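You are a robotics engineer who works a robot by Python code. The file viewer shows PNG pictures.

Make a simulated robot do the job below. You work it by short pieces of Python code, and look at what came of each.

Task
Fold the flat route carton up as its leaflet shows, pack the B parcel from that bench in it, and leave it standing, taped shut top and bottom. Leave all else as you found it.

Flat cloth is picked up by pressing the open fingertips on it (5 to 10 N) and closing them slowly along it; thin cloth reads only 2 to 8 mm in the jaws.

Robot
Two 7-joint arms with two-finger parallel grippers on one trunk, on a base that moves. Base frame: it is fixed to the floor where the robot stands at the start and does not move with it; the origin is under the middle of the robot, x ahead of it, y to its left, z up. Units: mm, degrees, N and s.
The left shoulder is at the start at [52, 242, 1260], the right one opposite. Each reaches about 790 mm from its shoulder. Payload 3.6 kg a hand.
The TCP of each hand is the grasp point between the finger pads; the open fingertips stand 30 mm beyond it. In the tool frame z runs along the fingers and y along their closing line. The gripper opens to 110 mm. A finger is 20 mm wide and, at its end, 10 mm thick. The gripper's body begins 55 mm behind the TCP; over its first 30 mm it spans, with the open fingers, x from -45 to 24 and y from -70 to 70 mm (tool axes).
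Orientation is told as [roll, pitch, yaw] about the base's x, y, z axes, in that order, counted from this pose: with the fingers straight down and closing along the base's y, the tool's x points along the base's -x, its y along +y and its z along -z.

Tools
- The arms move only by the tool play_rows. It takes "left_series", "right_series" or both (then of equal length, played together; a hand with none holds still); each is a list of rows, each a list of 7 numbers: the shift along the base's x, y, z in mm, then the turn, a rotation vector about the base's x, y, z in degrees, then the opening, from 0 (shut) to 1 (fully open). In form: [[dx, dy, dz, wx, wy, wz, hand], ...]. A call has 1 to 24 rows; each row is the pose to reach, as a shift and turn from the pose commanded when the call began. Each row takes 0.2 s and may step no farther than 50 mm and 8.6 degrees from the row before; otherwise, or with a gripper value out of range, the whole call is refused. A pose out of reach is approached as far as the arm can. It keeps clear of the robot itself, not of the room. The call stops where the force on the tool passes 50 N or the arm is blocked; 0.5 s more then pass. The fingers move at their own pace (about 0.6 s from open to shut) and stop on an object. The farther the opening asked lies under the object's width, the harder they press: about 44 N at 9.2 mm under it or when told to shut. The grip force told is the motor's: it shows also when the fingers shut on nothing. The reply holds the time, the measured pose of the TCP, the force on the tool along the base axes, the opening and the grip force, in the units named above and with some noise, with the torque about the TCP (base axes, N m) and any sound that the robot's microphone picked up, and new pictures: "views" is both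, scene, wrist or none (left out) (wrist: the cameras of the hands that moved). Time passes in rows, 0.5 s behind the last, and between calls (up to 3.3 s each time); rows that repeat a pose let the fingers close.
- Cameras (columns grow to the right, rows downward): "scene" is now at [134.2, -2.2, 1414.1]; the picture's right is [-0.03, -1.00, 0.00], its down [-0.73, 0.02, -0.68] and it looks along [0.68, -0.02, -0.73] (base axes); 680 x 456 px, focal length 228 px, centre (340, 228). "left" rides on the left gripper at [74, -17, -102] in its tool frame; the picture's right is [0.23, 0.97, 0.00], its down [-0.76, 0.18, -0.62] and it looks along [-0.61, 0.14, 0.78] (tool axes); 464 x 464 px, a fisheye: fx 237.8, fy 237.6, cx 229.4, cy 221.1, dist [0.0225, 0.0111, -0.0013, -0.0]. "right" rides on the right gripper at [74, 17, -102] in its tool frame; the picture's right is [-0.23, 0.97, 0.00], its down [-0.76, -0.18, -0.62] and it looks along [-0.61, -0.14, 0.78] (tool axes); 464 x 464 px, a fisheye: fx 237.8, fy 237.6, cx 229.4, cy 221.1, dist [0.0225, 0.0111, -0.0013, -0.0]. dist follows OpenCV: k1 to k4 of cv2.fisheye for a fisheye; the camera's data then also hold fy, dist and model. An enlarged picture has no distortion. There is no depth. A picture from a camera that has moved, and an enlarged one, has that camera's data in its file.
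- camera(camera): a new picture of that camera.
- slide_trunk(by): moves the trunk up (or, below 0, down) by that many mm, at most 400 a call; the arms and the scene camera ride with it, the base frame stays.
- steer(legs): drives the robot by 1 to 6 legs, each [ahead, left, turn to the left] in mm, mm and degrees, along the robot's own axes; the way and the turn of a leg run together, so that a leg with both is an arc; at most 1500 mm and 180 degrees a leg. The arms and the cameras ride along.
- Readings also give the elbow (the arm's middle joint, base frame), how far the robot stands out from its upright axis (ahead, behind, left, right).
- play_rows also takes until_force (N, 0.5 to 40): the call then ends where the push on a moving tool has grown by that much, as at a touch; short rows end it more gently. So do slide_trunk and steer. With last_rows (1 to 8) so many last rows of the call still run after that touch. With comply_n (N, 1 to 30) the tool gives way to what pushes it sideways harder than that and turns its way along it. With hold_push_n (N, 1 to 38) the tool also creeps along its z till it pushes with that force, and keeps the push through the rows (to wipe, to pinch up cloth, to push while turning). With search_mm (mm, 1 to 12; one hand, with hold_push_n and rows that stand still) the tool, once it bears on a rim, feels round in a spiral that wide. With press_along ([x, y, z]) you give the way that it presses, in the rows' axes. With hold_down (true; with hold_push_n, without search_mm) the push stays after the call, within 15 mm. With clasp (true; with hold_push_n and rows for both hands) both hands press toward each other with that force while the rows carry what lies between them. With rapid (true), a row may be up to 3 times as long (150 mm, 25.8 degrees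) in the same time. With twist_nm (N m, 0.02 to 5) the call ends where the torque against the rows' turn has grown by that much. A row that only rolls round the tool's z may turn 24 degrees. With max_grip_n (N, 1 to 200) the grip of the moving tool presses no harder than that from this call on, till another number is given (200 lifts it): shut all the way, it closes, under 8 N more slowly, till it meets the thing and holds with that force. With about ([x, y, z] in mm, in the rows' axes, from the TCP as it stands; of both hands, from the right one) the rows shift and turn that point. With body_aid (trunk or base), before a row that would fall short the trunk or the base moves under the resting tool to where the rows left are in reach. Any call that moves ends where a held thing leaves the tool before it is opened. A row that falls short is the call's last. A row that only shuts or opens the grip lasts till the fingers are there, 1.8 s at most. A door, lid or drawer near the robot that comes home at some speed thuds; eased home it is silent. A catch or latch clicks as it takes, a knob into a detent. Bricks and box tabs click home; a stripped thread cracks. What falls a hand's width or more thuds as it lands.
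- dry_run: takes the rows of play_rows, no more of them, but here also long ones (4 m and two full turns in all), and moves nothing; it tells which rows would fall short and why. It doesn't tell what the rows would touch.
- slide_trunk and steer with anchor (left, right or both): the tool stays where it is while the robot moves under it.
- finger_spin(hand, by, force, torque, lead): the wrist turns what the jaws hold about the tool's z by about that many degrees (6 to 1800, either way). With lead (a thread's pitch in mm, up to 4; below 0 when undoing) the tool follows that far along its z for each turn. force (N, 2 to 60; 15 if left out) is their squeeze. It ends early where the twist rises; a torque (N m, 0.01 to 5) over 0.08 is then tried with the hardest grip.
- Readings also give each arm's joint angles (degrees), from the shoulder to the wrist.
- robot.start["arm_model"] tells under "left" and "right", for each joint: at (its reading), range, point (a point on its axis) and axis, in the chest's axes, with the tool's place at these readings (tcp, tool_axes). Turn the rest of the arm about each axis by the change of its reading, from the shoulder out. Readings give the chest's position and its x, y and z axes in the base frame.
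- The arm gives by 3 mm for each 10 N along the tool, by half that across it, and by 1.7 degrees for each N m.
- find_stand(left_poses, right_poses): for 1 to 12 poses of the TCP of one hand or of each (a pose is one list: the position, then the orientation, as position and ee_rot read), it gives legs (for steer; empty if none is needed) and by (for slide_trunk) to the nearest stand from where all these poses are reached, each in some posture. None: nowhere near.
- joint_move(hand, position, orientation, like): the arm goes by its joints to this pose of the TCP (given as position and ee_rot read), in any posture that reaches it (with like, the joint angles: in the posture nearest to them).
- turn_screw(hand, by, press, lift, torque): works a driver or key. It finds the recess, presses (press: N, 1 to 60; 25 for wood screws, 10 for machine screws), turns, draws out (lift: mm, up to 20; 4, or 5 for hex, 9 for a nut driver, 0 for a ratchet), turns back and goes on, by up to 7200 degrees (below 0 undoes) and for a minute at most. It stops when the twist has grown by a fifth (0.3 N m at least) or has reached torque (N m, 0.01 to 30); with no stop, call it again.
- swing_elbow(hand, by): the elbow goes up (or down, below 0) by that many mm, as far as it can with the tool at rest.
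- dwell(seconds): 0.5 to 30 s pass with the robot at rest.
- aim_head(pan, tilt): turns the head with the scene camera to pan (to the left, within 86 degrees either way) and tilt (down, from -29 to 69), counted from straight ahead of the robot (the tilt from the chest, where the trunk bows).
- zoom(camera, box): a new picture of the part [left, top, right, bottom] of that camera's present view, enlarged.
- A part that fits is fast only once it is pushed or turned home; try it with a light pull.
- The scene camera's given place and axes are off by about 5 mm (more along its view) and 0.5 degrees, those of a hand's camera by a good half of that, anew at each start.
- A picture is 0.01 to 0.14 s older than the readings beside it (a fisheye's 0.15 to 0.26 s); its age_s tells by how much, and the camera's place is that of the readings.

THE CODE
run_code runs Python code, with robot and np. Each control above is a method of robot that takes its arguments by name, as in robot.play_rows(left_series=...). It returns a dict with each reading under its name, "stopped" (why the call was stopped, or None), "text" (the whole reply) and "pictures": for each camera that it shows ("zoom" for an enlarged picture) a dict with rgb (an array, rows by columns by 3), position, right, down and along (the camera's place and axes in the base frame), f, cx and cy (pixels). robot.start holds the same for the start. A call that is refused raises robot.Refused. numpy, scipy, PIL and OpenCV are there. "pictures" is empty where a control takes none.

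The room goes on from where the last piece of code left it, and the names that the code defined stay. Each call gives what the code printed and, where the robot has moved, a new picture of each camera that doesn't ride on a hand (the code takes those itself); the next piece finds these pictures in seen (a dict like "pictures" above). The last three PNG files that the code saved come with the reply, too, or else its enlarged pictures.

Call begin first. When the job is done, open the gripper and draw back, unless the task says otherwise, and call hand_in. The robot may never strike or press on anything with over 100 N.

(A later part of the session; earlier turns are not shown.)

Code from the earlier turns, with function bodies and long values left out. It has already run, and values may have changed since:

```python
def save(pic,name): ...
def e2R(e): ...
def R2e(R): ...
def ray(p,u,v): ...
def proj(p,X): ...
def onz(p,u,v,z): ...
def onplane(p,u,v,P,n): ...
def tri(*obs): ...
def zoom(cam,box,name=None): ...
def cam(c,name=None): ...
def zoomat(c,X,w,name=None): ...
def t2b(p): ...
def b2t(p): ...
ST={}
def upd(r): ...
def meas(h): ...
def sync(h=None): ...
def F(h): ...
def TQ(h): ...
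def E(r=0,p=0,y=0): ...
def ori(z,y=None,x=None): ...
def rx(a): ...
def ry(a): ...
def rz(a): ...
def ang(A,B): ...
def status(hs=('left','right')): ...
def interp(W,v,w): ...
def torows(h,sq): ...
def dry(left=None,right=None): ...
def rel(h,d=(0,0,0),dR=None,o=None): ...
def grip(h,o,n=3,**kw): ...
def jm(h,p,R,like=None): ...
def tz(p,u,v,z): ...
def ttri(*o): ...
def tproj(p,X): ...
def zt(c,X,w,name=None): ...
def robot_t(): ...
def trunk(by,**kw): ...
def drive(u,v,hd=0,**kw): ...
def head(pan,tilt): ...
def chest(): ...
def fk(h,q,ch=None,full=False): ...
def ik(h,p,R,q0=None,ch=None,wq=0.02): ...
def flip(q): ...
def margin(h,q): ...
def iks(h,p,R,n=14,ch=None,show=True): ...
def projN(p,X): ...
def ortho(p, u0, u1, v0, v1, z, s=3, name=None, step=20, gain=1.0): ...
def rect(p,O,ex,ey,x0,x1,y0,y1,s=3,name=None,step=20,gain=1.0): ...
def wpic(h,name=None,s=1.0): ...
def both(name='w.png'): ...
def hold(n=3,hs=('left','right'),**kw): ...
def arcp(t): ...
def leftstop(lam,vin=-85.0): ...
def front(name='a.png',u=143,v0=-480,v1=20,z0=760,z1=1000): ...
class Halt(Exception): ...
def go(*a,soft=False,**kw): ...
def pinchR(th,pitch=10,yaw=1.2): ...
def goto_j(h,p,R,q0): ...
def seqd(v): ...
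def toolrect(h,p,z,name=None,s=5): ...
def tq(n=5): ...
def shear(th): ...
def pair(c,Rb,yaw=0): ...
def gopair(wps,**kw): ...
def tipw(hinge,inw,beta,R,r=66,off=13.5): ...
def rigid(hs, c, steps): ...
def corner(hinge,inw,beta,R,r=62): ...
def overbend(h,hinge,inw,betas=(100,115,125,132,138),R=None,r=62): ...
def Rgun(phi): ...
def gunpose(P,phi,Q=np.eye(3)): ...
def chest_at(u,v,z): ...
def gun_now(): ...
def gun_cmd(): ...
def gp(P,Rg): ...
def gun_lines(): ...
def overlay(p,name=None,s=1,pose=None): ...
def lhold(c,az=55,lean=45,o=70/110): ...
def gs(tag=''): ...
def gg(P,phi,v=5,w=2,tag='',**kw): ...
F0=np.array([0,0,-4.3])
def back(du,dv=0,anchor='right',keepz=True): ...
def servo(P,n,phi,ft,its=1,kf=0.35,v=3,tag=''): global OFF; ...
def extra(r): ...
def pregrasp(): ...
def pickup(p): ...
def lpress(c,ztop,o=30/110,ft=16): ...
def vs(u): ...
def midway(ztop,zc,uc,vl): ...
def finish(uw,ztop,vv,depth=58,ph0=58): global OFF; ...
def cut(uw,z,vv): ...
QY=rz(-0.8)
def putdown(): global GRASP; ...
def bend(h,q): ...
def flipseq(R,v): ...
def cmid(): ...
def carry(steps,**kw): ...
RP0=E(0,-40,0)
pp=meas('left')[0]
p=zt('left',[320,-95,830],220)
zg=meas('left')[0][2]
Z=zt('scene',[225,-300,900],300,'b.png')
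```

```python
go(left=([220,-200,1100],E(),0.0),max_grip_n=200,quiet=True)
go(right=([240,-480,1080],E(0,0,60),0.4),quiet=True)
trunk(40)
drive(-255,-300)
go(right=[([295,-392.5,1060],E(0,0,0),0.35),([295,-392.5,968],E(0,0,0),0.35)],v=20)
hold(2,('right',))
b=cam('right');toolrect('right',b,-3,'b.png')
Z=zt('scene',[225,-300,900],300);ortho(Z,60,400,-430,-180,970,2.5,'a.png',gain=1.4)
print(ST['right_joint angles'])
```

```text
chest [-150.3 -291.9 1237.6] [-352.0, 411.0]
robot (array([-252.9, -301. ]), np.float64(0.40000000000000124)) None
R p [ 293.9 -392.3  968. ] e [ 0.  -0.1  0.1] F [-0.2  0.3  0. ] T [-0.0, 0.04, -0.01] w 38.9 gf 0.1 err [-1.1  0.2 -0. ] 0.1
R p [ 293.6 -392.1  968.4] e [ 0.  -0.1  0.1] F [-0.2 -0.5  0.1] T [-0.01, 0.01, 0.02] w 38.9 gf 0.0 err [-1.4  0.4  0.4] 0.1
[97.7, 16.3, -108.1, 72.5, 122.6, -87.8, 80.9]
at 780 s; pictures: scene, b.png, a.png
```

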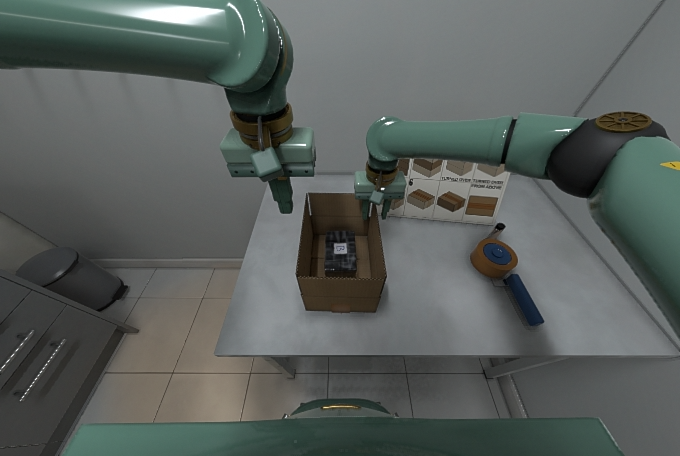

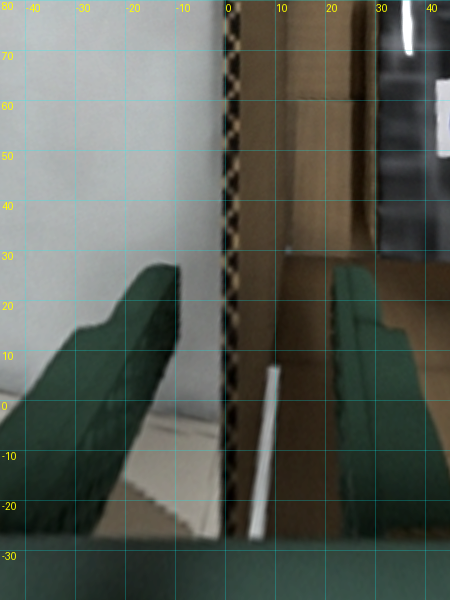

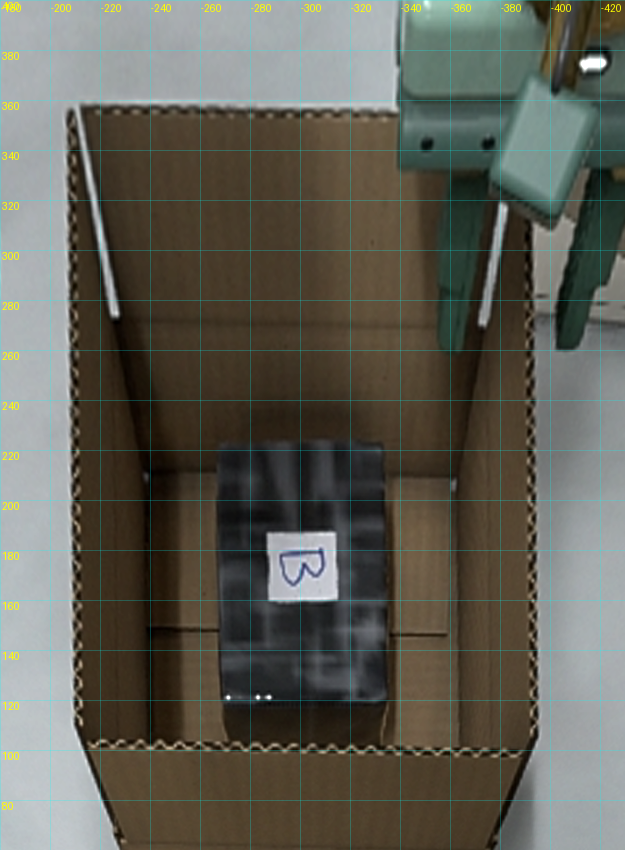

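```python
go(right=([312,-391.5,966],None,0.15),v=10,quiet=True)
grip('right',0.0,3,max_grip_n=30)
hN=np.array([101.,-297,877.2])
def shortfold(h,hinge,inw,R=None,start=-14,zhigh=1040):
    R=E() if R is None else R
    p=tipw(hinge,inw,start,R,r=64,off=14)
    go(**{h:[(p[0]*[1,1,0]+[0,0,zhigh],R,0),p]},v=25,quiet=True)
    for bs in [(0,15),(30,45),(60,75),(88,)]:
        go(**{h:[tipw(hinge,inw,b,R,r=64,off=13) for b in bs]},v=6)
        if np.linalg.norm(F(h))>12: raise Halt('force')
    for b in (100,112,122,130,136,140):
        go(**{h:corner(hinge,inw,b,R,62)},v=5)
        if np.linalg.norm(F(h))>8: break
    print('end beta',b)
    a=wpic(h,'a.png')
    go(**{h:[corner(hinge,inw,bb,R,62) for bb in (120,100,75)]},v=10,quiet=True)
shortfold('left',hN,[1,0,0])
grip('right',0.35,3)
go(right=[rel('right',[0,0,80]),([240,-520,1080],E(0,0,0))],left=[rel('left',[0,0,60]),([230,-302,1040],E(),0.97)],v=25)
Z=zt('scene',[225,-300,900],300,'b.png');ortho(Z,60,400,-430,-180,878,2.5,'c.png',gain=1.4)
```

```text
R p [ 310.4 -391.8  967.4] e [-0.1  0.2  0.1] F [0.9 0.6 1.2] T [-0.0, -0.02, 0.04] w 2.8 gf 27.2 err [-1.6 -0.3  1.4] 0.2
L p [ 104.5 -296.2  962.6] e [-0.1  0.5 -0.1] F [-4.1 -0.3  0.9] T [-0.01, 0.15, -0.02] w 0.0 gf 33.6 err [-0.5  0.8  0.2] 0.5
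L p [ 136.9 -297.7  952.5] e [-0.1  0.3 -0.1] F [-4.   0.6  2. ] T [0.0, 0.1, 0.02] w 0.0 gf 33.6 err [-0.2 -0.7  0.9] 0.3
L p [ 158.6 -298.   927.1] e [-0.1  0.1 -0.1] F [-2.4  1.1  3. ] T [-0.02, 0.08, -0.01] w 0.0 gf 34.4 err [-0.9 -1.   0.8] 0.2
L p [ 163.3 -296.4  915.3] e [-0.1  0.1 -0.1] F [-3.6 -0.5  5.3] T [0.02, 0.02, -0.02] w 0.0 gf 34.0 err [-1.2  0.6  2.9] 0.2
L p [ 171.3 -296.1  899.2] e [-0.1  0.1  0. ] F [-1.2  0.3  3.5] T [-0.02, 0.07, 0.0] w 0.0 gf 34.2 err [-0.   0.9  1.3] 0.1
L p [ 169.3 -296.5  886.6] e [ 0.   0.  -0.1] F [-0.4  1.4  3.9] T [0.02, 0.05, -0.01] w 0.0 gf 33.8 err [1.3 0.5 1.2] 0.1
L p [ 164.4 -295.9  878.2] e [-0.1 -0.3  0. ] F [ 1.8 -0.2  2.8] T [-0.03, 0.02, -0.01] w 0.0 gf 34.0 err [1.  1.1 2.6] 0.3
L p [ 159.3 -297.3  869.1] e [-0.1 -0.3 -0.1] F [ 1.8 -0.   3.6] T [-0.03, -0.04, 0.03] w 0.0 gf 33.7 err [ 0.8 -0.3  0.6] 0.3
L p [ 156.8 -296.   865.6] e [-0.1 -0.4  0. ] F [ 1.2 -0.8  3.3] T [-0.01, -0.07, 0.01] w 0.0 gf 34.1 err [2.7 1.  2. ] 0.4
L p [ 155.6 -296.2  865.8] e [-0.1 -0.6 -0.1] F [ 6.9 -0.3  7.9] T [-0.01, -0.13, -0.01] w 0.0 gf 34.1 err [4.6 0.8 5.1] 0.6
end beta 140
R p [ 309.  -391.8  965.7] e [-0.1  0.   0.2] F [0.3 0.7 0.7] T [-0.0, -0.01, -0.03] w 38.7 gf 0.2 err [-3.  -0.3 -0.3] 0.2
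L p [ 231.4 -300.1 1039.6] e [-0.2  0.2 -0.1] F [-0.3 -0.3  0.6] T [0.01, 0.03, 0.01] w 106.4 gf 0.1 err [ 1.4  1.9 -0.4] 0.3
R p [ 238.5 -520.3 1082. ] e [ 0.  -0.1  0.3] F [-0.8  0.3  0.6] T [-0.03, -0.03, -0.01] w 38.7 gf 0.0 err [-1.5 -0.3  2. ] 0.3
at 802 s; pictures: scene, a.png, b.png, c.png
```

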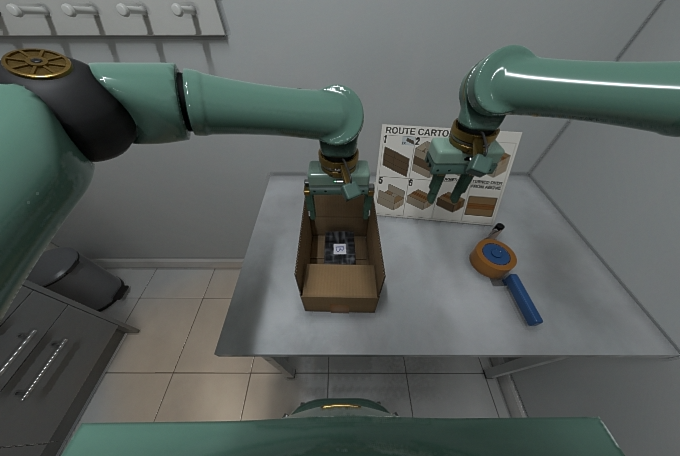

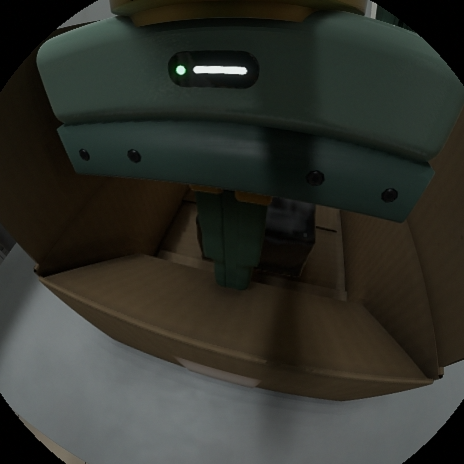

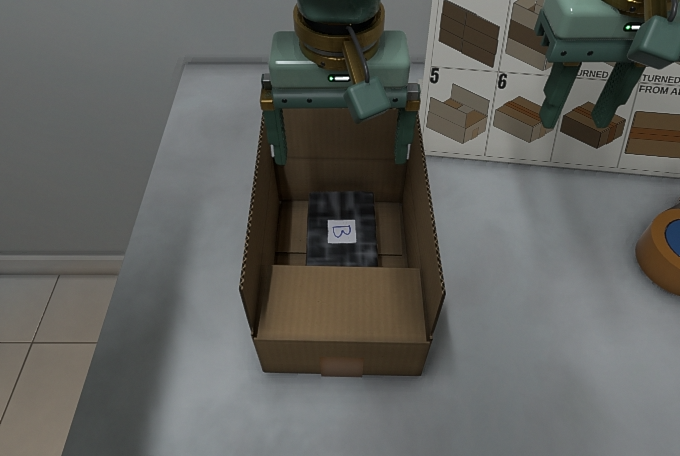

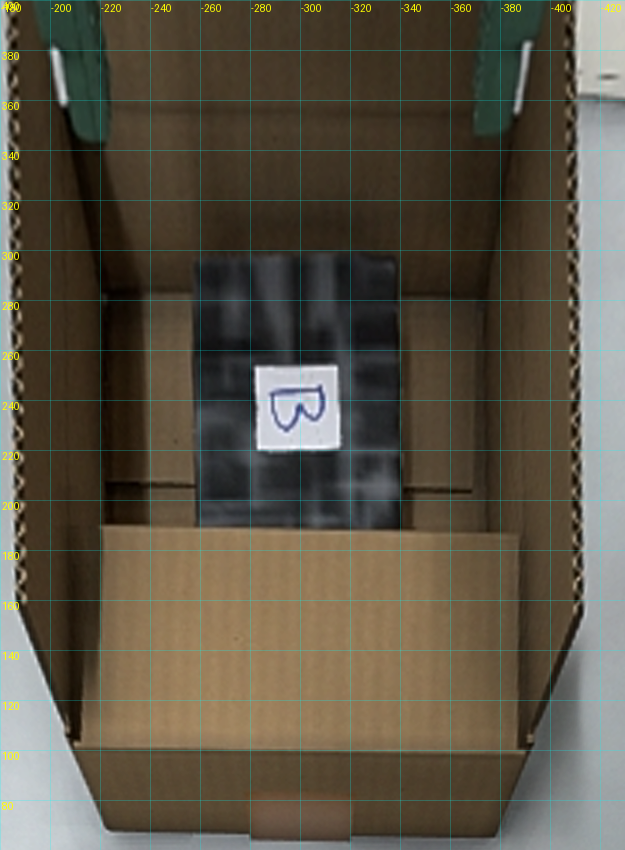

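```python
go(left=([200,-290,1060],E(),0.97),quiet=True)
drive(-195,-335)
status()
go(left=[([283,-302.5,1040],E()),([283,-302.5,900],E())],v=25)
hold(2,('left',))
p=cam('left');ortho(p,180,360,-380,-230,843,4,'a.png',step=10,gain=1.5)
```

```text
robot (array([-196.5, -338.6]), np.float64(0.10000000000000053)) None
L p [ 260.9 -324.8 1060.1] e [ 0.2 -0.2 -0.3] F [0.1 0.7 0.4] T [0.02, 0.04, 0.0] w 106.4 gf 0.0 err [0. 0. 0.] 0.0
R p [ 295.7 -555.4 1082.7] e [0.  0.1 0.1] F [ 0.2 -0.7 -0.3] T [-0.01, -0.02, 0.0] w 38.7 gf 0.0 err [0. 0. 0.] 0.0
L p [ 282.9 -301.1  902.1] e [0.1 0.  0.1] F [-1.3  0.4  0.7] T [0.03, -0.04, 0.0] w 106.4 gf 0.0 err [-0.1  1.4  2.1] 0.1
L p [ 282.9 -301.1  902.4] e [0.1 0.  0.2] F [0.2 0.5 0.5] T [0.03, -0.01, 0.0] w 106.4 gf 0.1 err [-0.1  1.4  2.4] 0.2
at 807 s; pictures: scene, a.png
```

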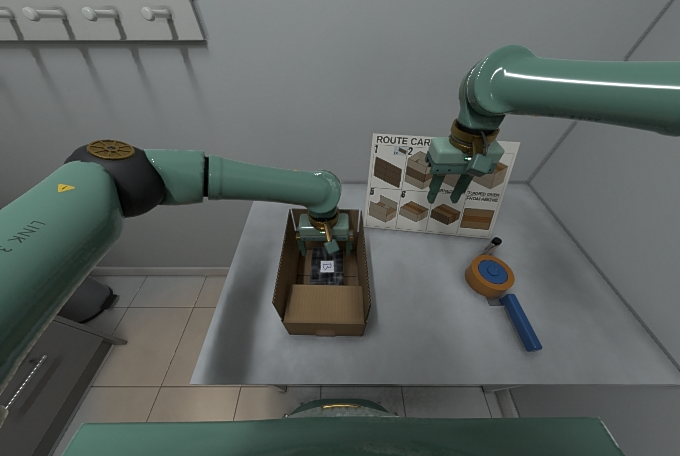

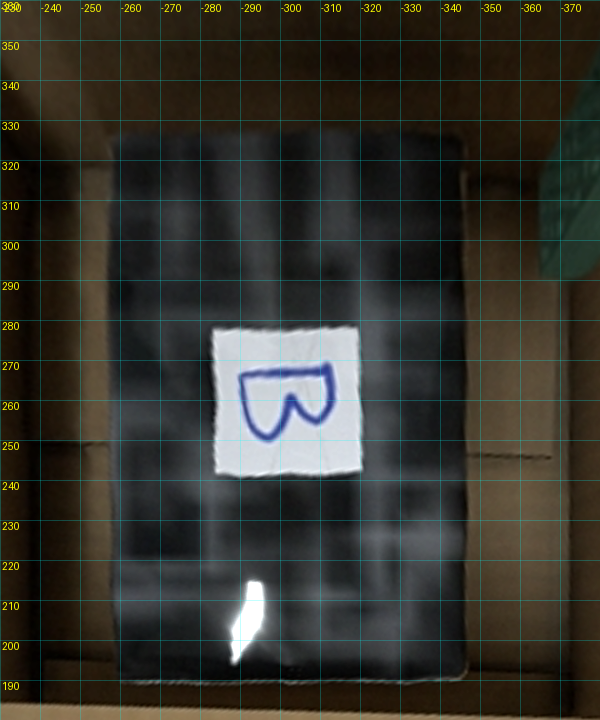

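```python
go(left=([283,-302.5,831],E()),v=10,until_force=5)
grip('left',0.6,6,max_grip_n=30)
go(left=rel('left',[0,0,11]),v=4)
r=go(left=rel('left',[-67,0,0]),v=5,until_force=4)
for i in range(8):
    go(left=rel('left',[0,0,-2.5]),v=2.5,quiet=True);print(meas('left')[0],F('left'))
    if F('left')[2]>0.3: break
grip('left',0.97,4)
go(left=rel('left',[3,0,70]),v=15)
hold(2,('left',));wpic('left','a.png')
go(left=[rel('left',[0,0,140]),([280,-290,1060],E(),0)],v=25,max_grip_n=200)
Z=zt('scene',[225,-300,900],300,'b.png');ortho(Z,60,400,-430,-180,878,2.5,'c.png',gain=1.4)
```

```text
L p [ 281.8 -300.9  831.3] e [0.1 0.  0.2] F [ 0.4 -1.  -0.6] T [-0.02, 0.01, 0.01] w 106.4 gf 0.1 err [-1.2  1.6  0.3] 0.2
L p [ 282. -301.  831.] e [0.1 0.1 0.2] F [-0.7  0.4 -1. ] T [-0.03, 0.0, 0.01] w 91.7 gf 28.5 err [-1.   1.5 -0. ] 0.2
L p [ 281.9 -301.   843.7] e [ 0.1 -0.1  0.2] F [ 0.1 -0.3 -2.9] T [0.03, -0.08, 0.03] w 91.7 gf 28.5 err [-1.1  1.5  1.7] 0.2
L p [ 216.4 -301.5  842.7] e [ 0.1 -0.1  0.2] F [ 0.   0.  -3.5] T [0.02, -0.11, 0.0] w 91.7 gf 27.8 err [0.4 1.  0.7] 0.2
[ 214.9 -302.3  841.1] [-0.4  0.3 -3.7]
[ 215.8 -302.4  837.4] [-0.1 -0.1 -3.2]
[ 214.1 -300.9  835.8] [ 0.3  0.2 -2.7]
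[ 214.6 -302.7  833. ] [-0.2 -0.1 -2.8]
[ 215.4 -302.1  831.8] [0.5 0.9 2. ]
L p [ 215.8 -302.4  831.9] e [0.2 0.5 0.3] F [0.3 0.1 0.4] T [0.05, 0.0, 0.0] w 106.8 gf 0.0 err [-0.2  0.1  2.4] 0.6
L p [ 218.  -302.6  900.1] e [0.  0.  0.2] F [0.6 0.2 0.7] T [-0.01, 0.01, 0.0] w 106.8 gf 0.0 err [-1.  -0.1  0.6] 0.2
L p [ 218.2 -302.6  900.1] e [0.  0.  0.2] F [-1.1 -0.7  0.7] T [-0.03, 0.01, 0.0] w 106.8 gf 0.1 err [-0.8 -0.1  0.6] 0.2
L p [ 277.5 -290.5 1060. ] e [-0.1  0.4  0.1] F [0.8 0.7 0.3] T [0.03, 0.01, -0.01] w 0.0 gf 31.2 err [-2.5 -0.5 -0. ] 0.4
at 825 s; pictures: scene, a.png, b.png, c.png
```

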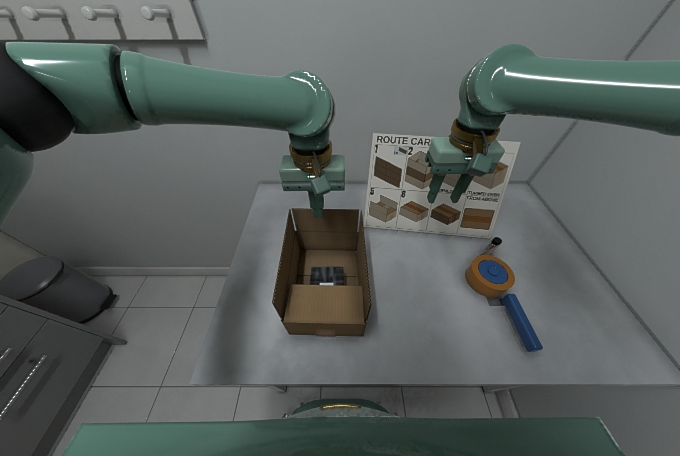

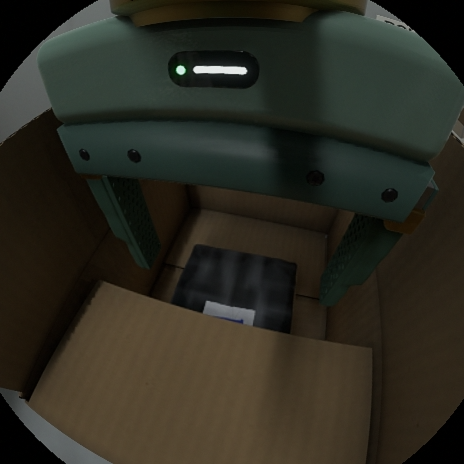

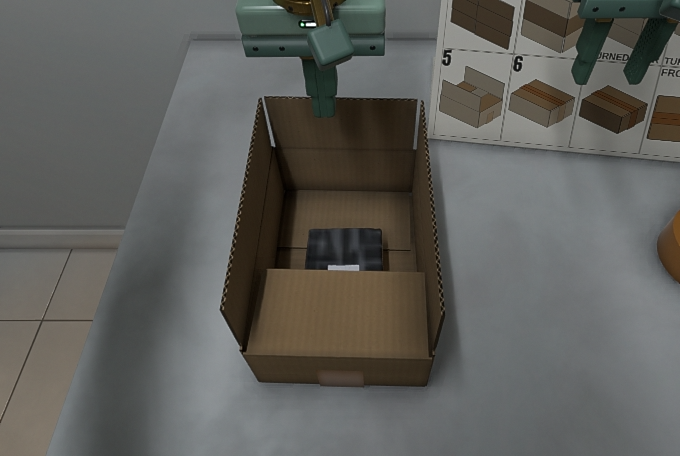

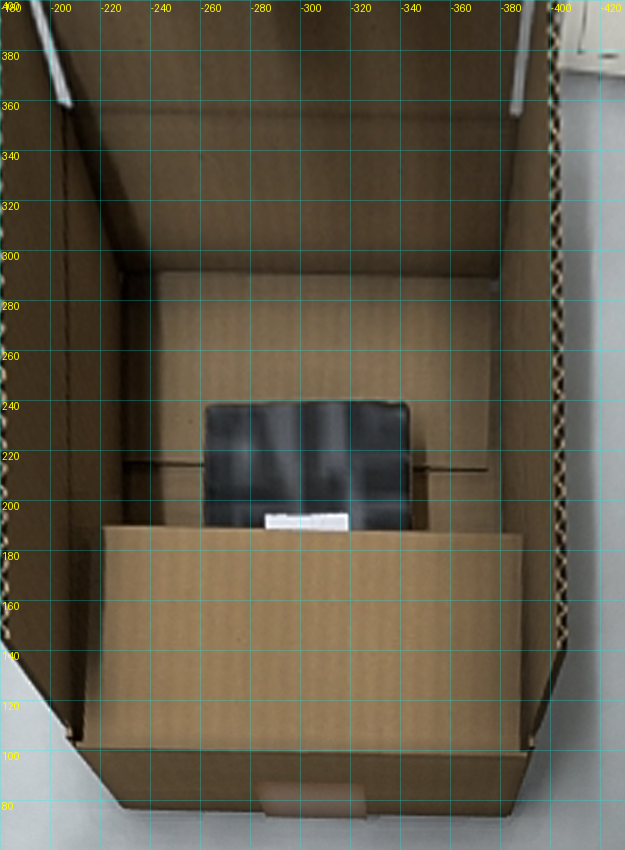

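```python
go(left=([340,-290,1060],E(),0),quiet=True)
go(right=[([145,-440,1080],E(),0.35),([142,-393.5,1050],E(),0.35),([142,-393.5,968],E(),0.35)],v=20)
hold(2,('right',))
b=cam('right');toolrect('right',b,-3,'c.png')
go(right=(None,None,0.15),quiet=True)
grip('right',0.0,3,max_grip_n=30)
shortfold('left',np.array([353.5,-299,877.2]),[-1,0,0],start=-12)
grip('right',0.35,3)
go(right=[rel('right',[0,0,80]),([222,-470,1060],E(0,0,45))],left=[rel('left',[0,0,130]),([240,-170,1060],E(0,0,-45))],v=25)
drive(-235,-305)
RLs=rx(-28)@E(0,0,-90);RRs=rx(28)@E(0,0,90)
go(left=([227,-150,1040],RLs,0.55),right=([227,-455,1040],RRs,0.55),max_grip_n=200)
Z=zt('scene',[225,-300,880],300,'b.png');ortho(Z,60,400,-430,-180,878,2.5,'c.png',gain=1.4)
```

```text
R p [ 141.9 -392.8  967.2] e [-0.1  0.2  0.1] F [0.1 0.5 0.6] T [-0.0, -0.03, 0.0] w 38.7 gf 0.0 err [-0.1  0.7 -0.8] 0.2
R p [ 141.9 -392.8  967.4] e [-0.1  0.2  0.1] F [ 0.  -0.4  0.4] T [0.04, 0.0, 0.01] w 38.7 gf 0.0 err [-0.1  0.7 -0.6] 0.2
R p [ 142.  -392.8  967.1] e [ 0.1 -0.1  0.2] F [1.2 0.1 0.1] T [0.04, -0.02, -0.01] w 2.9 gf 27.2 err [ 0.   0.7 -0.9] 0.2
L p [ 348.9 -299.2  963.3] e [-0.1 -0.3  0.1] F [ 3.2 -0.6  0.7] T [-0.01, -0.08, 0.01] w 0.0 gf 31.1 err [-0.6 -0.2  0.9] 0.3
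L p [ 317.6 -299.6  953.8] e [-0.1 -0.3  0.1] F [ 3.3 -0.3  3.6] T [-0.02, -0.09, 0.0] w 0.0 gf 31.7 err [ 0.2 -0.6  2.2] 0.3
L p [ 295.1 -298.1  929.7] e [-0.1 -0.1  0.1] F [3.4 0.4 2.4] T [0.01, -0.08, 0.02] w 0.0 gf 30.9 err [0.1 0.9 3.4] 0.2
L p [ 290.1 -297.9  915.3] e [-0.1 -0.1  0.1] F [ 2.2 -0.7  3.2] T [-0.02, -0.08, 0.02] w 0.0 gf 30.8 err [0.1 1.1 2.9] 0.2
L p [ 282.6 -298.4  900.3] e [-0.1 -0.1  0.1] F [ 1.4 -0.4  3.8] T [0.0, -0.07, 0.0] w 0.0 gf 31.2 err [-0.6  0.6  2.4] 0.2
L p [ 284.9 -299.6  887. ] e [-0.1  0.   0.1] F [0.9 0.9 4.3] T [0.04, -0.05, 0.01] w 0.0 gf 30.9 err [-1.5 -0.6  1.6] 0.1
L p [ 288.7 -298.9  878.3] e [-0.2  0.1  0.1] F [ 0.4 -0.6  4.6] T [-0.01, -0.03, -0.01] w 0.0 gf 30.8 err [-2.5  0.1  2.7] 0.2
L p [ 294.3 -298.3  872.2] e [-0.2  0.   0.2] F [-1.6  1.   5. ] T [-0.01, 0.0, -0.03] w 0.0 gf 31.1 err [-1.8  0.7  3.7] 0.3
L p [ 297.  -300.4  868.9] e [-0.2  0.1  0.2] F [-5.   1.6  9.2] T [0.02, 0.05, 0.0] w 0.0 gf 31.1 err [-3.3 -1.4  5.3] 0.3
end beta 136
R p [ 143.2 -392.4  967.4] e [ 0.1 -0.2 -0.1] F [ 0.5  0.2 -0.2] T [0.02, 0.01, 0.0] w 38.8 gf 0.0 err [ 1.2  1.1 -0.6] 0.2
L p [ 236.7 -169.3 1060.8] e [ -0.2  -0.2 -45.2] F [ 0.5 -0.5 -0.5] T [0.0, 0.03, 0.0] w 0.0 gf 30.9 err [-3.3  0.7  0.8] 0.3
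R p [ 221.3 -469.2 1057. ] e [ 0.   0.1 45. ] F [0.3 0.6 0.1] T [-0.0, -0.01, -0.02] w 38.8 gf 0.1 err [-0.7  0.8 -3. ] 0.1
robot (array([-236.6, -302.4]), np.float64(0.10000000000000053)) None
L p [ 229.6 -150.6 1039.3] e [  0.  -27.8 -90. ] F [-0.3  0.2 -0.2] T [0.04, 0.02, 0.0] w 60.1 gf 0.0 err [ 2.6 -0.6 -0.7] 0.2
R p [ 228.9 -458.1 1040.9] e [  0.1 -27.9  89.9] F [ 0.1 -0.7  0.2] T [0.04, -0.01, 0.02] w 60.9 gf 0.1 err [ 1.9 -3.1  0.9] 0.1
at 855 s; pictures: scene, a.png, b.png, c.png
```

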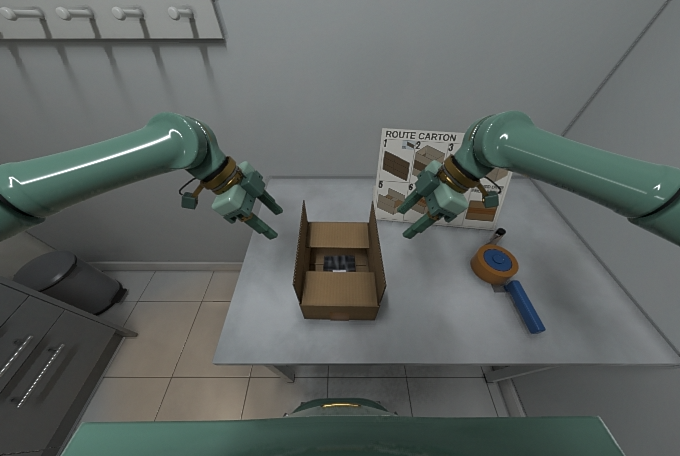

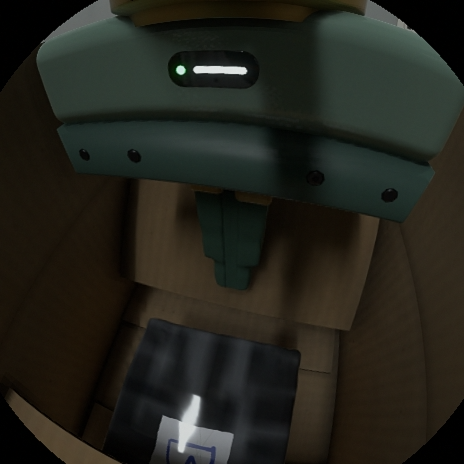

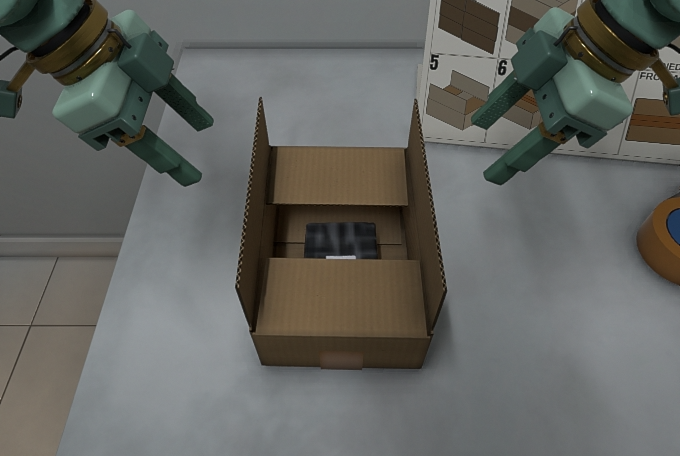

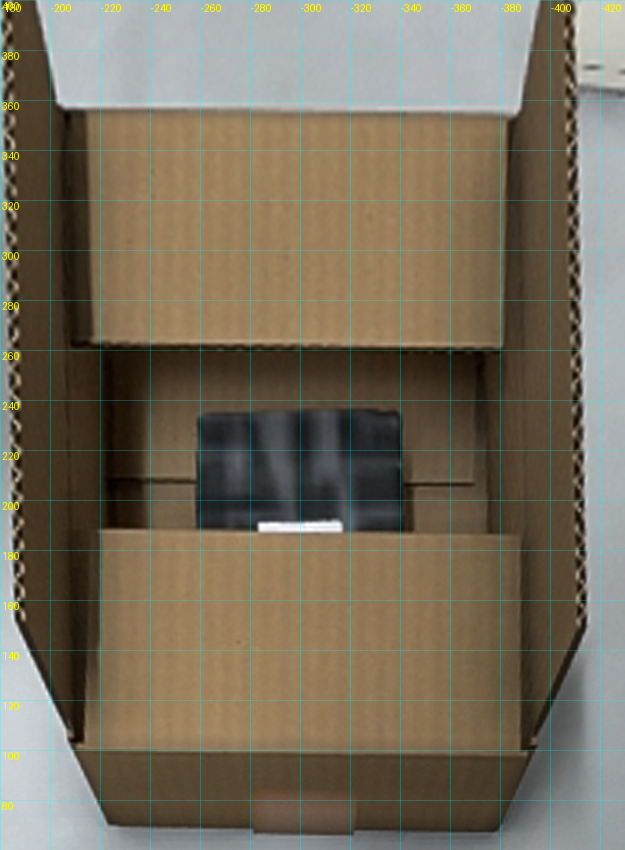

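```python
hL=[228,-209,881];hR=[228,-390.5,881]
go(left=[(tipw(hL,[0,-1,0],-16,RLs,r=62)[0]+[0,5,50],RLs),tipw(hL,[0,-1,0],-16,RLs,r=62)],right=[(tipw(hR,[0,1,0],-16,RRs,r=62)[0]+[0,-5,50],RRs),tipw(hR,[0,1,0],-16,RRs,r=62)],v=25,quiet=True)
ok=True
for b in [5,17,25,33,45,60,72,82,88,91]:
    print(b);go(left=tipw(hL,[0,-1,0],b,RLs,r=62),right=tipw(hR,[0,1,0],b,RRs,r=62),v=6)
    if max(np.linalg.norm(F('left')),np.linalg.norm(F('right')))>12: ok=False;break
Z=zt('scene',[228,-300,880],260,'a.png')
```

```text
5
L p [ 229.7 -191.8  959.9] e [  0.1 -27.8 -90. ] F [-0.1  4.8 -0.5] T [0.06, 0.01, 0.11] w 60.1 gf 0.1 err [ 1.7 -0.3 -1.7] 0.2
R p [ 230.1 -409.1  961.4] e [  0.2 -27.8  89.8] F [ 0.1 -4.1  0.6] T [-0.08, 0.01, 0.13] w 60.9 gf 0.1 err [ 2.1 -1.2 -0.2] 0.3
17
L p [ 229.6 -202.2  962.4] e [  0.2 -27.7 -89.8] F [0.4 6.5 0.4] T [0.13, 0.0, 0.21] w 60.2 gf 0.1 err [1.6 2.6 0.5] 0.5
R p [ 229.2 -398.   962.8] e [  0.2 -27.7  90. ] F [-0.7 -5.8  1.6] T [-0.11, 0.01, 0.16] w 60.9 gf 0.1 err [ 1.2 -3.4  0.9] 0.4
25
L p [ 229.9 -210.8  959.5] e [  0.1 -27.5 -90. ] F [0.2 7.8 0. ] T [0.18, 0.01, 0.16] w 60.2 gf 0.7 err [ 1.9  2.8 -1.1] 0.5
R p [ 229.3 -390.4  961.2] e [  0.2 -27.4  90. ] F [-0.4 -7.3 -0.1] T [-0.18, -0.03, 0.1] w 60.9 gf 0.4 err [ 1.3 -4.4  0.6] 0.6
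33
L p [ 229.6 -220.9  957.9] e [  0.2 -27.6 -90. ] F [-0.4  7.   0.9] T [0.15, -0.02, 0.04] w 60.2 gf 0.1 err [ 1.6  1.2 -0.1] 0.4
R p [ 229.1 -380.4  958.6] e [  0.2 -27.4  89.9] F [ 0.7 -7.7  0.7] T [-0.17, -0.02, 0.03] w 60.9 gf 0.1 err [ 1.1 -2.9  0.6] 0.6
45
L p [ 229.4 -233.   954. ] e [  0.2 -27.7 -90.2] F [0.8 5.5 1.7] T [0.09, -0.02, 0.04] w 60.2 gf 0.1 err [1.4 0.9 2. ] 0.4
R p [ 228.8 -367.9  953.9] e [  0.1 -27.7  89.9] F [-1.3 -5.9  2.2] T [-0.09, 0.03, 0.05] w 60.9 gf 0.0 err [ 0.8 -2.3  1.9] 0.3
60
L p [ 229.5 -246.   942.8] e [  0.1 -27.7 -90.4] F [1.9 5.4 3.3] T [0.06, 0.01, 0.02] w 60.2 gf 0.0 err [1.5 0.6 1.4] 0.5
R p [ 229.8 -356.3  944.1] e [  0.  -27.8  89.9] F [ 1.  -5.2  2.3] T [-0.05, -0.01, -0.02] w 60.9 gf 0.0 err [ 1.8 -3.4  2.7] 0.2
72
L p [ 229.3 -253.7  932.9] e [  0.2 -27.6 -90.6] F [1.4 5.1 5.3] T [0.14, -0.02, -0.06] w 60.2 gf 0.0 err [1.3 0.7 2.2] 0.7
R p [ 229.5 -348.7  934.6] e [  0.  -27.8  89.9] F [ 0.  -5.3  5.7] T [-0.11, -0.03, 0.02] w 60.8 gf 0.2 err [ 1.5 -3.6  3.9] 0.2
82
L p [ 228.2 -258.3  923. ] e [  0.1 -27.9 -90.4] F [-1.   3.   5.2] T [0.04, 0.03, 0.01] w 60.2 gf 0.1 err [0.2 0.8 2.3] 0.4
R p [ 229.5 -344.6  923.4] e [  0.1 -27.8  89.9] F [ 1.4 -3.5  5.2] T [-0.14, -0.03, 0.0] w 60.9 gf 0.0 err [ 1.5 -4.2  2.7] 0.2
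88
L p [ 230.6 -262.8  915.3] e [  0.  -27.8 -90.3] F [-0.4  3.   5.4] T [0.08, 0.04, -0.02] w 60.2 gf 0.4 err [ 2.6 -1.7  1. ] 0.4
R p [ 228.8 -341.7  917.2] e [  0.  -28.   89.8] F [ 0.4 -3.   6. ] T [-0.04, -0.01, -0.01] w 60.9 gf 0.0 err [ 0.8 -3.3  2.9] 0.2
91
L p [ 229.9 -261.1  915.5] e [  0.1 -28.  -90.4] F [-0.5  5.  11.6] T [0.08, 0.12, -0.1] w 59.7 gf 0.1 err [1.9 0.7 4.4] 0.4
R p [ 229.4 -340.6  915.4] e [ -0.1 -27.8  89.9] F [ 0.  -3.5  6.1] T [-0.07, -0.0, 0.04] w 60.9 gf 0.0 err [ 1.4 -2.9  4.3] 0.3
at 865 s; pictures: scene, a.png
```

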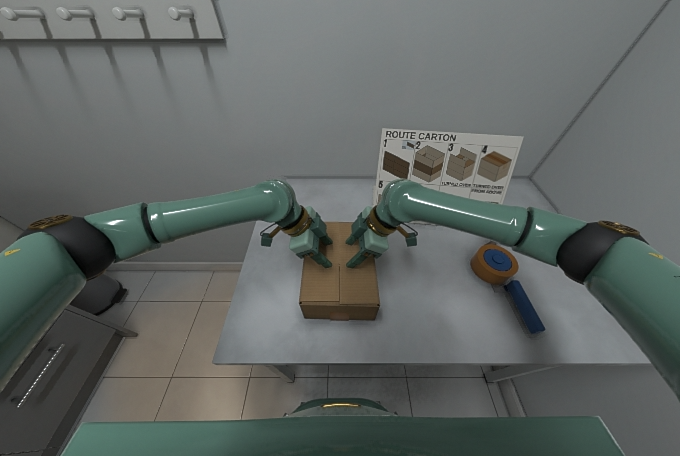

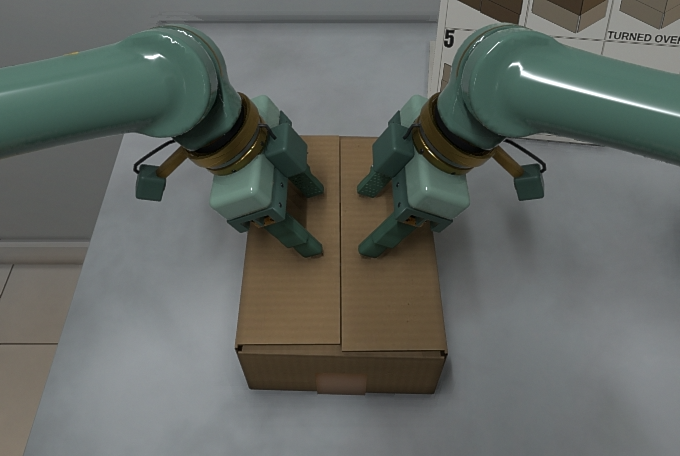

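```python
go(right=rel('right',[0,0,-2.5]),v=2.5)
Zc=zt('scene',[228,-300,880],260);ortho(Zc,60,400,-430,-180,884,2.5,'c.png',gain=1.4)
go(left=[tipw(hL,[0,-1,0],b,RLs,r=62) for b in (80,65,50,35)],right=[tipw(hR,[0,1,0],b,RRs,r=62) for b in (80,65,50,35)],v=8,quiet=True)
go(left=[rel('left',[0,50,70]),([150,-80,1080],E(0,0,-60),70/110)],right=[rel('right',[0,-50,70]),([170,-600,1030],E(0,0,120),0.45)],quiet=True)
drive(-297,-392)
trunk(1280-b2t(ST['chest position'])[2])
pregrasp()
```

```text
R p [ 229.4 -340.6  915.2] e [  0.1 -28.   89.9] F [-1.2 -4.9 11.2] T [-0.12, 0.06, 0.03] w 60.9 gf 0.1 err [ 1.4 -2.9  6.6] 0.1
robot (array([-298.2, -394.4]), np.float64(0.3000000000000007)) None
chest [-269.6 -393.  1277.1] [-393.0, 370.0]
R p [ 117.5 -782.2  849.6] e [ -0.3  34.7 179.9] F [ 0.3 -0.5 -0.9] T [-0.03, -0.02, 0.0] w 45.6 gf 0.0 err [-1.3 -1.6  0.6] 0.4
R p [ 117.8 -782.3  849.5] e [ -0.3  34.6 180. ] F [-0.5  0.2  0. ] T [-0.03, -0.01, 0.01] w 45.6 gf 0.1 err [-1.  -1.6  0.5] 0.5
[-174.4 -922.5 1178.9] [450.0, 322.0, 542.0, 599.0] (array([-298.1, -394.3]), np.float64(0.3000000000000007))
at 877 s; pictures: scene, c.png, b.png
```

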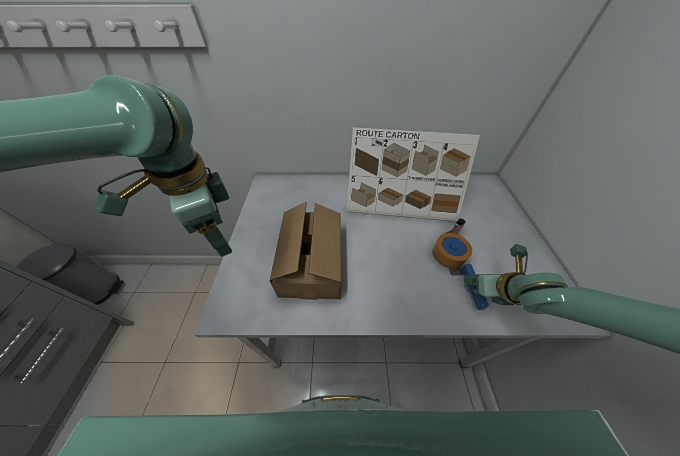

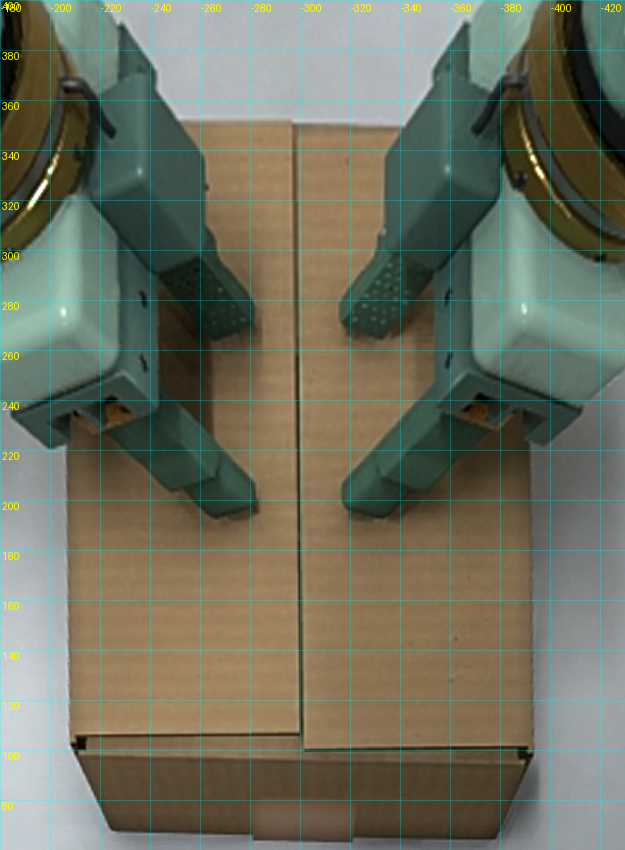

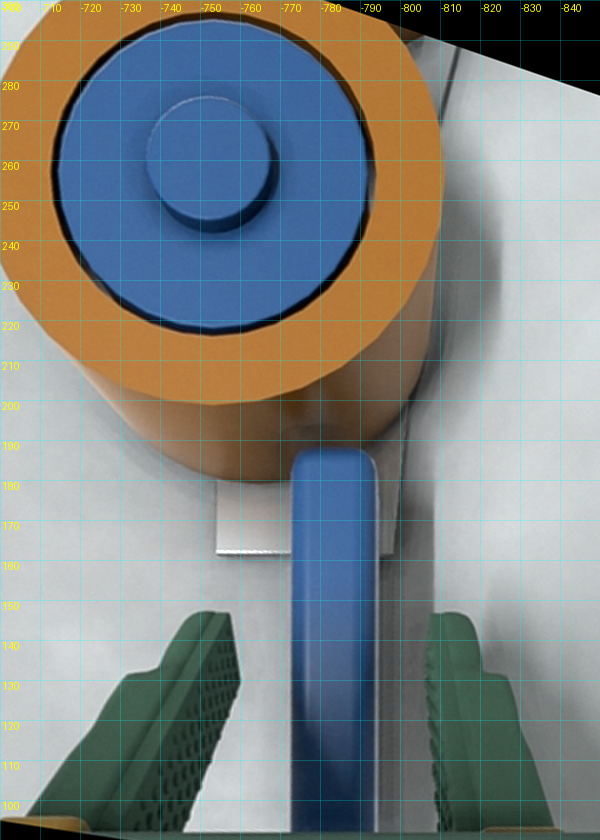

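```python
import inspect
status()
```

```text
L p [  88.9 -167.5 1115. ] e [  0.1   0.  -60.2] F [-0.2 -0.3  0. ] T [-0.0, -0.01, 0.03] w 69.9 gf 0.0 err [-0.8  1.1  1. ] 0.1
R p [ 117.8 -782.3  849.5] e [ -0.3  34.6 180. ] F [-0.5  0.2  0. ] T [-0.03, -0.01, 0.01] w 45.6 gf 0.1 err [-1.  -1.6  0.5] 0.5
at 877 s; pictures: none, as the robot has not moved
```

```python
print(robot_t(), ST['chest'] if 'chest' in ST else [k for k in ST])
pickup([142,-783.5,814])
status(); gs()
```

```text
(array([-298.1, -394.3]), np.float64(0.3000000000000007)) ['stopped', 'text', 't', 'left_position', 'left_ee_rot', 'left_force', 'left_ft_torque', 'left_grip_width', 'left_grip_force', 'left_joint angles', 'left_elbow', 'right_position', 'right_ee_rot', 'right_force', 'right_ft_torque', 'right_grip_width', 'right_grip_force', 'right_joint angles', 'right_elbow', 'trunk travel left (down, up)', 'robot x, y, heading', 'stands out', 'chest position', 'chest axes', 'head pan, tilt', "left joints allow a turn about the tool's z of", "right joints allow a turn about the tool's z of", 'right hand out of reach, approached as far as the arm can', 'stopped in row 11 (left hand)', 'left_mean force', 'right_mean force', 'stopped in row 11 (right hand)', 'stopped in row 3 (left hand)', 'stopped in row 4 (right hand)', 'stopped in row 12 (right hand)', 'left hand out of reach, approached as far as the arm can', 'cut short', 'stopped in row 6 (right hand)', 'stopped in row 2 (right hand)', 'heard', 'stopped in row 7 (right hand)', 'stopped in row 6 (left hand)']
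R p [ 142.3 -782.5  812.7] e [ -0.3  35.2 179.9] F [-0.   0.4  0.8] T [-0.01, 0.03, 0.01] w 45.6 gf 0.2 err [ 0.3  1.  -1.3] 0.3
R p [ 142.8 -782.8  815.5] e [  -0.1   35.  -179.8] F [-0.2  0.8  3.1] T [-0.06, 0.16, 0.05] w 21.7 gf 44.3 err [0.8 0.7 1.5] 0.3
R p [ 197.4 -646.2 1128.1] e [-24.4 -52.3 109.8] F [-0.2 -0.3 -3.3] T [-0.01, 0.15, -0.02] w 21.7 gf 43.5 err [ 0.1 -1.2 -0.1] 0.4
R p [ 197.1 -646.2 1128.4] e [-24.6 -52.5 109.8] F [-0.2  0.5 -4.7] T [-0.01, 0.16, 0.03] w 21.7 gf 44.2 err [-0.2 -1.2  0.2] 0.4
L p [  90.2 -168.1 1115.7] e [  0.1   0.1 -60.2] F [ 0.4 -0.8  0.1] T [-0.0, -0.01, 0.0] w 69.9 gf 0.1 err [0.6 0.5 1.7] 0.1
R p [ 197.1 -646.2 1128.4] e [-24.6 -52.5 109.8] F [-0.2  0.5 -4.7] T [-0.01, 0.16, 0.03] w 21.7 gf 44.2 err [-0.2 -1.2  0.2] 0.4
 roller [ 218.7 -640.9  920.1] cmd [ 220. -640.  920.] phi 75.3 f [-0.2  0.5 -0.4] T [-0.01, 0.16, 0.03] w 21.7 | L [ 0.4 -0.8  0.1]
at 885 s; pictures: scene, b.png
```

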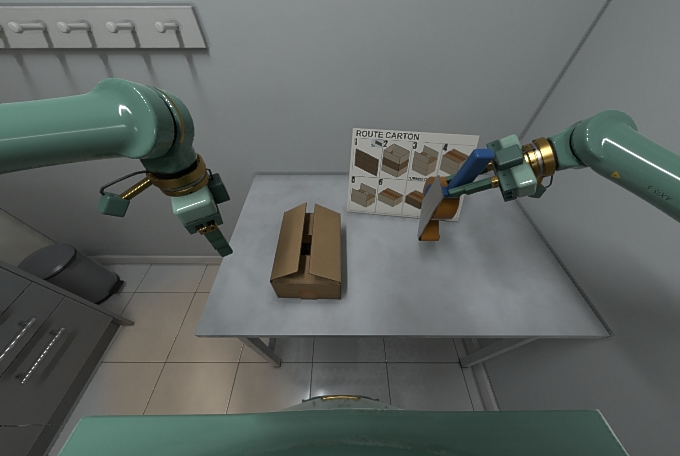

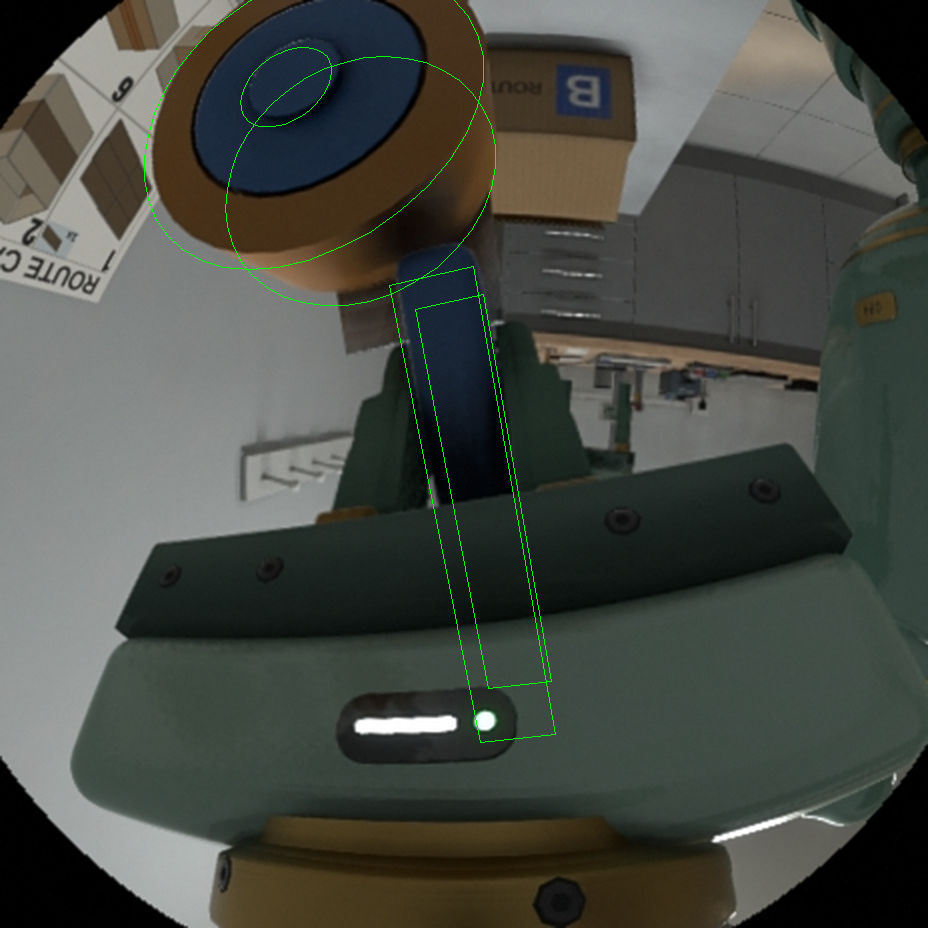

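```python
print(QY, F0, ST['chest position'])
p=zt('scene',[210,-640,1000],380,'a.png')
```

```text
[[ 1.  0.  0.]
 [-0.  1. -0.]
 [-0.  0.  1.]] [ 0.   0.  -4.3] [256.3, -346.0, 1279.2]
at 885 s; pictures: a.png
```

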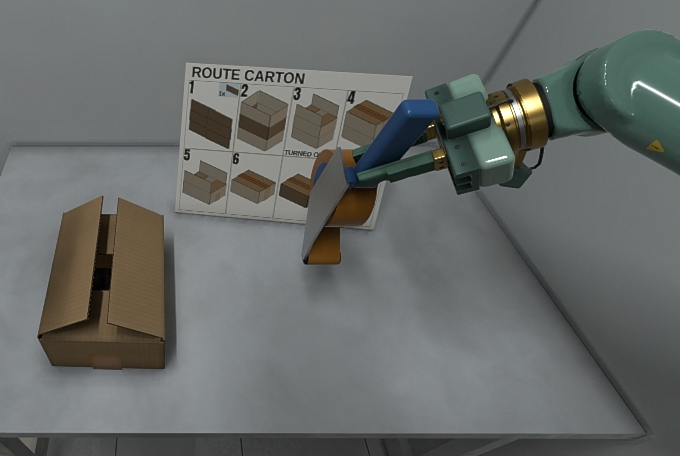

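```python
P,Rg=gun_now()
p=zt('scene',[210,-620,960],240)
rect(p,P+Rg[:,2]*27,Rg[:,0],Rg[:,1],-60,200,-60,140,3,'b.png',gain=1.3)
```

```text
at 885 s; pictures: b.png
```

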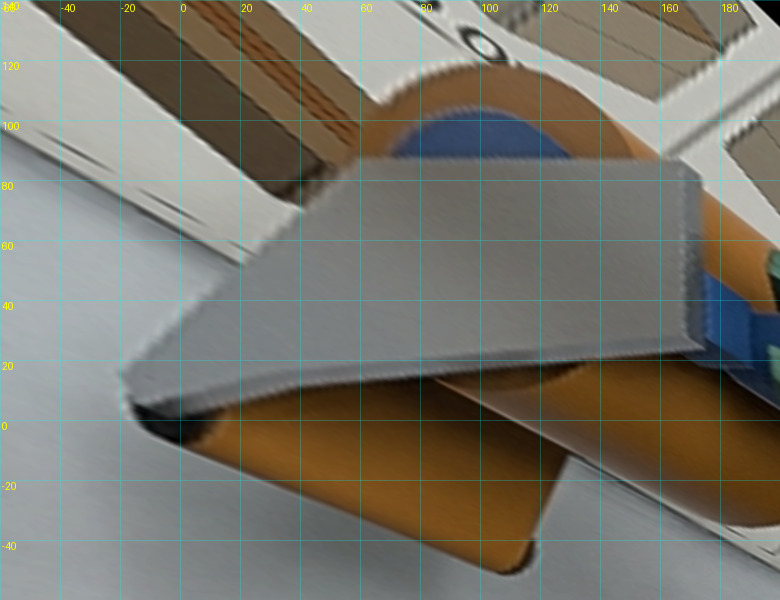

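```python
go(right=gp([190,-640,975],Rgun(78)),v=20,quiet=True)
trunk(1262-ST['chest position'][2])
drive(-202,-302)
status();gs()
p=zt('scene',[228,-300,890],420)
ortho(p,60,400,-420,-180,884,3,'a.png',step=10,gain=1.3)
ortho(p,60,400,-420,-180,922,3,'b.png',step=10,gain=1.3)
```

```text
chest [-266.9 -392.4 1261. ] [-376.0, 387.0]
robot (array([-201.1, -301.1]), np.float64(8.881784197001252e-16)) None
L p [ 185.5  -77.2 1097.8] e [  0.1   0.  -60.2] F [-0.  -1.1  0.3] T [0.01, -0.01, 0.02] w 69.9 gf 0.0 err [0. 0. 0.] 0.0
R p [ 272.2 -554.7 1166. ] e [-20.3 -53.4 106.2] F [-0.6 -0.1 -3.5] T [-0.05, 0.14, -0.01] w 21.7 gf 43.6 err [0. 0. 0.] 0.0
 roller [ 283.8 -549.2  956.9] cmd [ 283.8 -549.2  956.9] phi 78.1 f [-0.6 -0.1  0.8] T [-0.05, 0.14, -0.01] w 21.7 | L [-0.  -1.1  0.3]
at 889 s; pictures: scene, a.png, b.png
```

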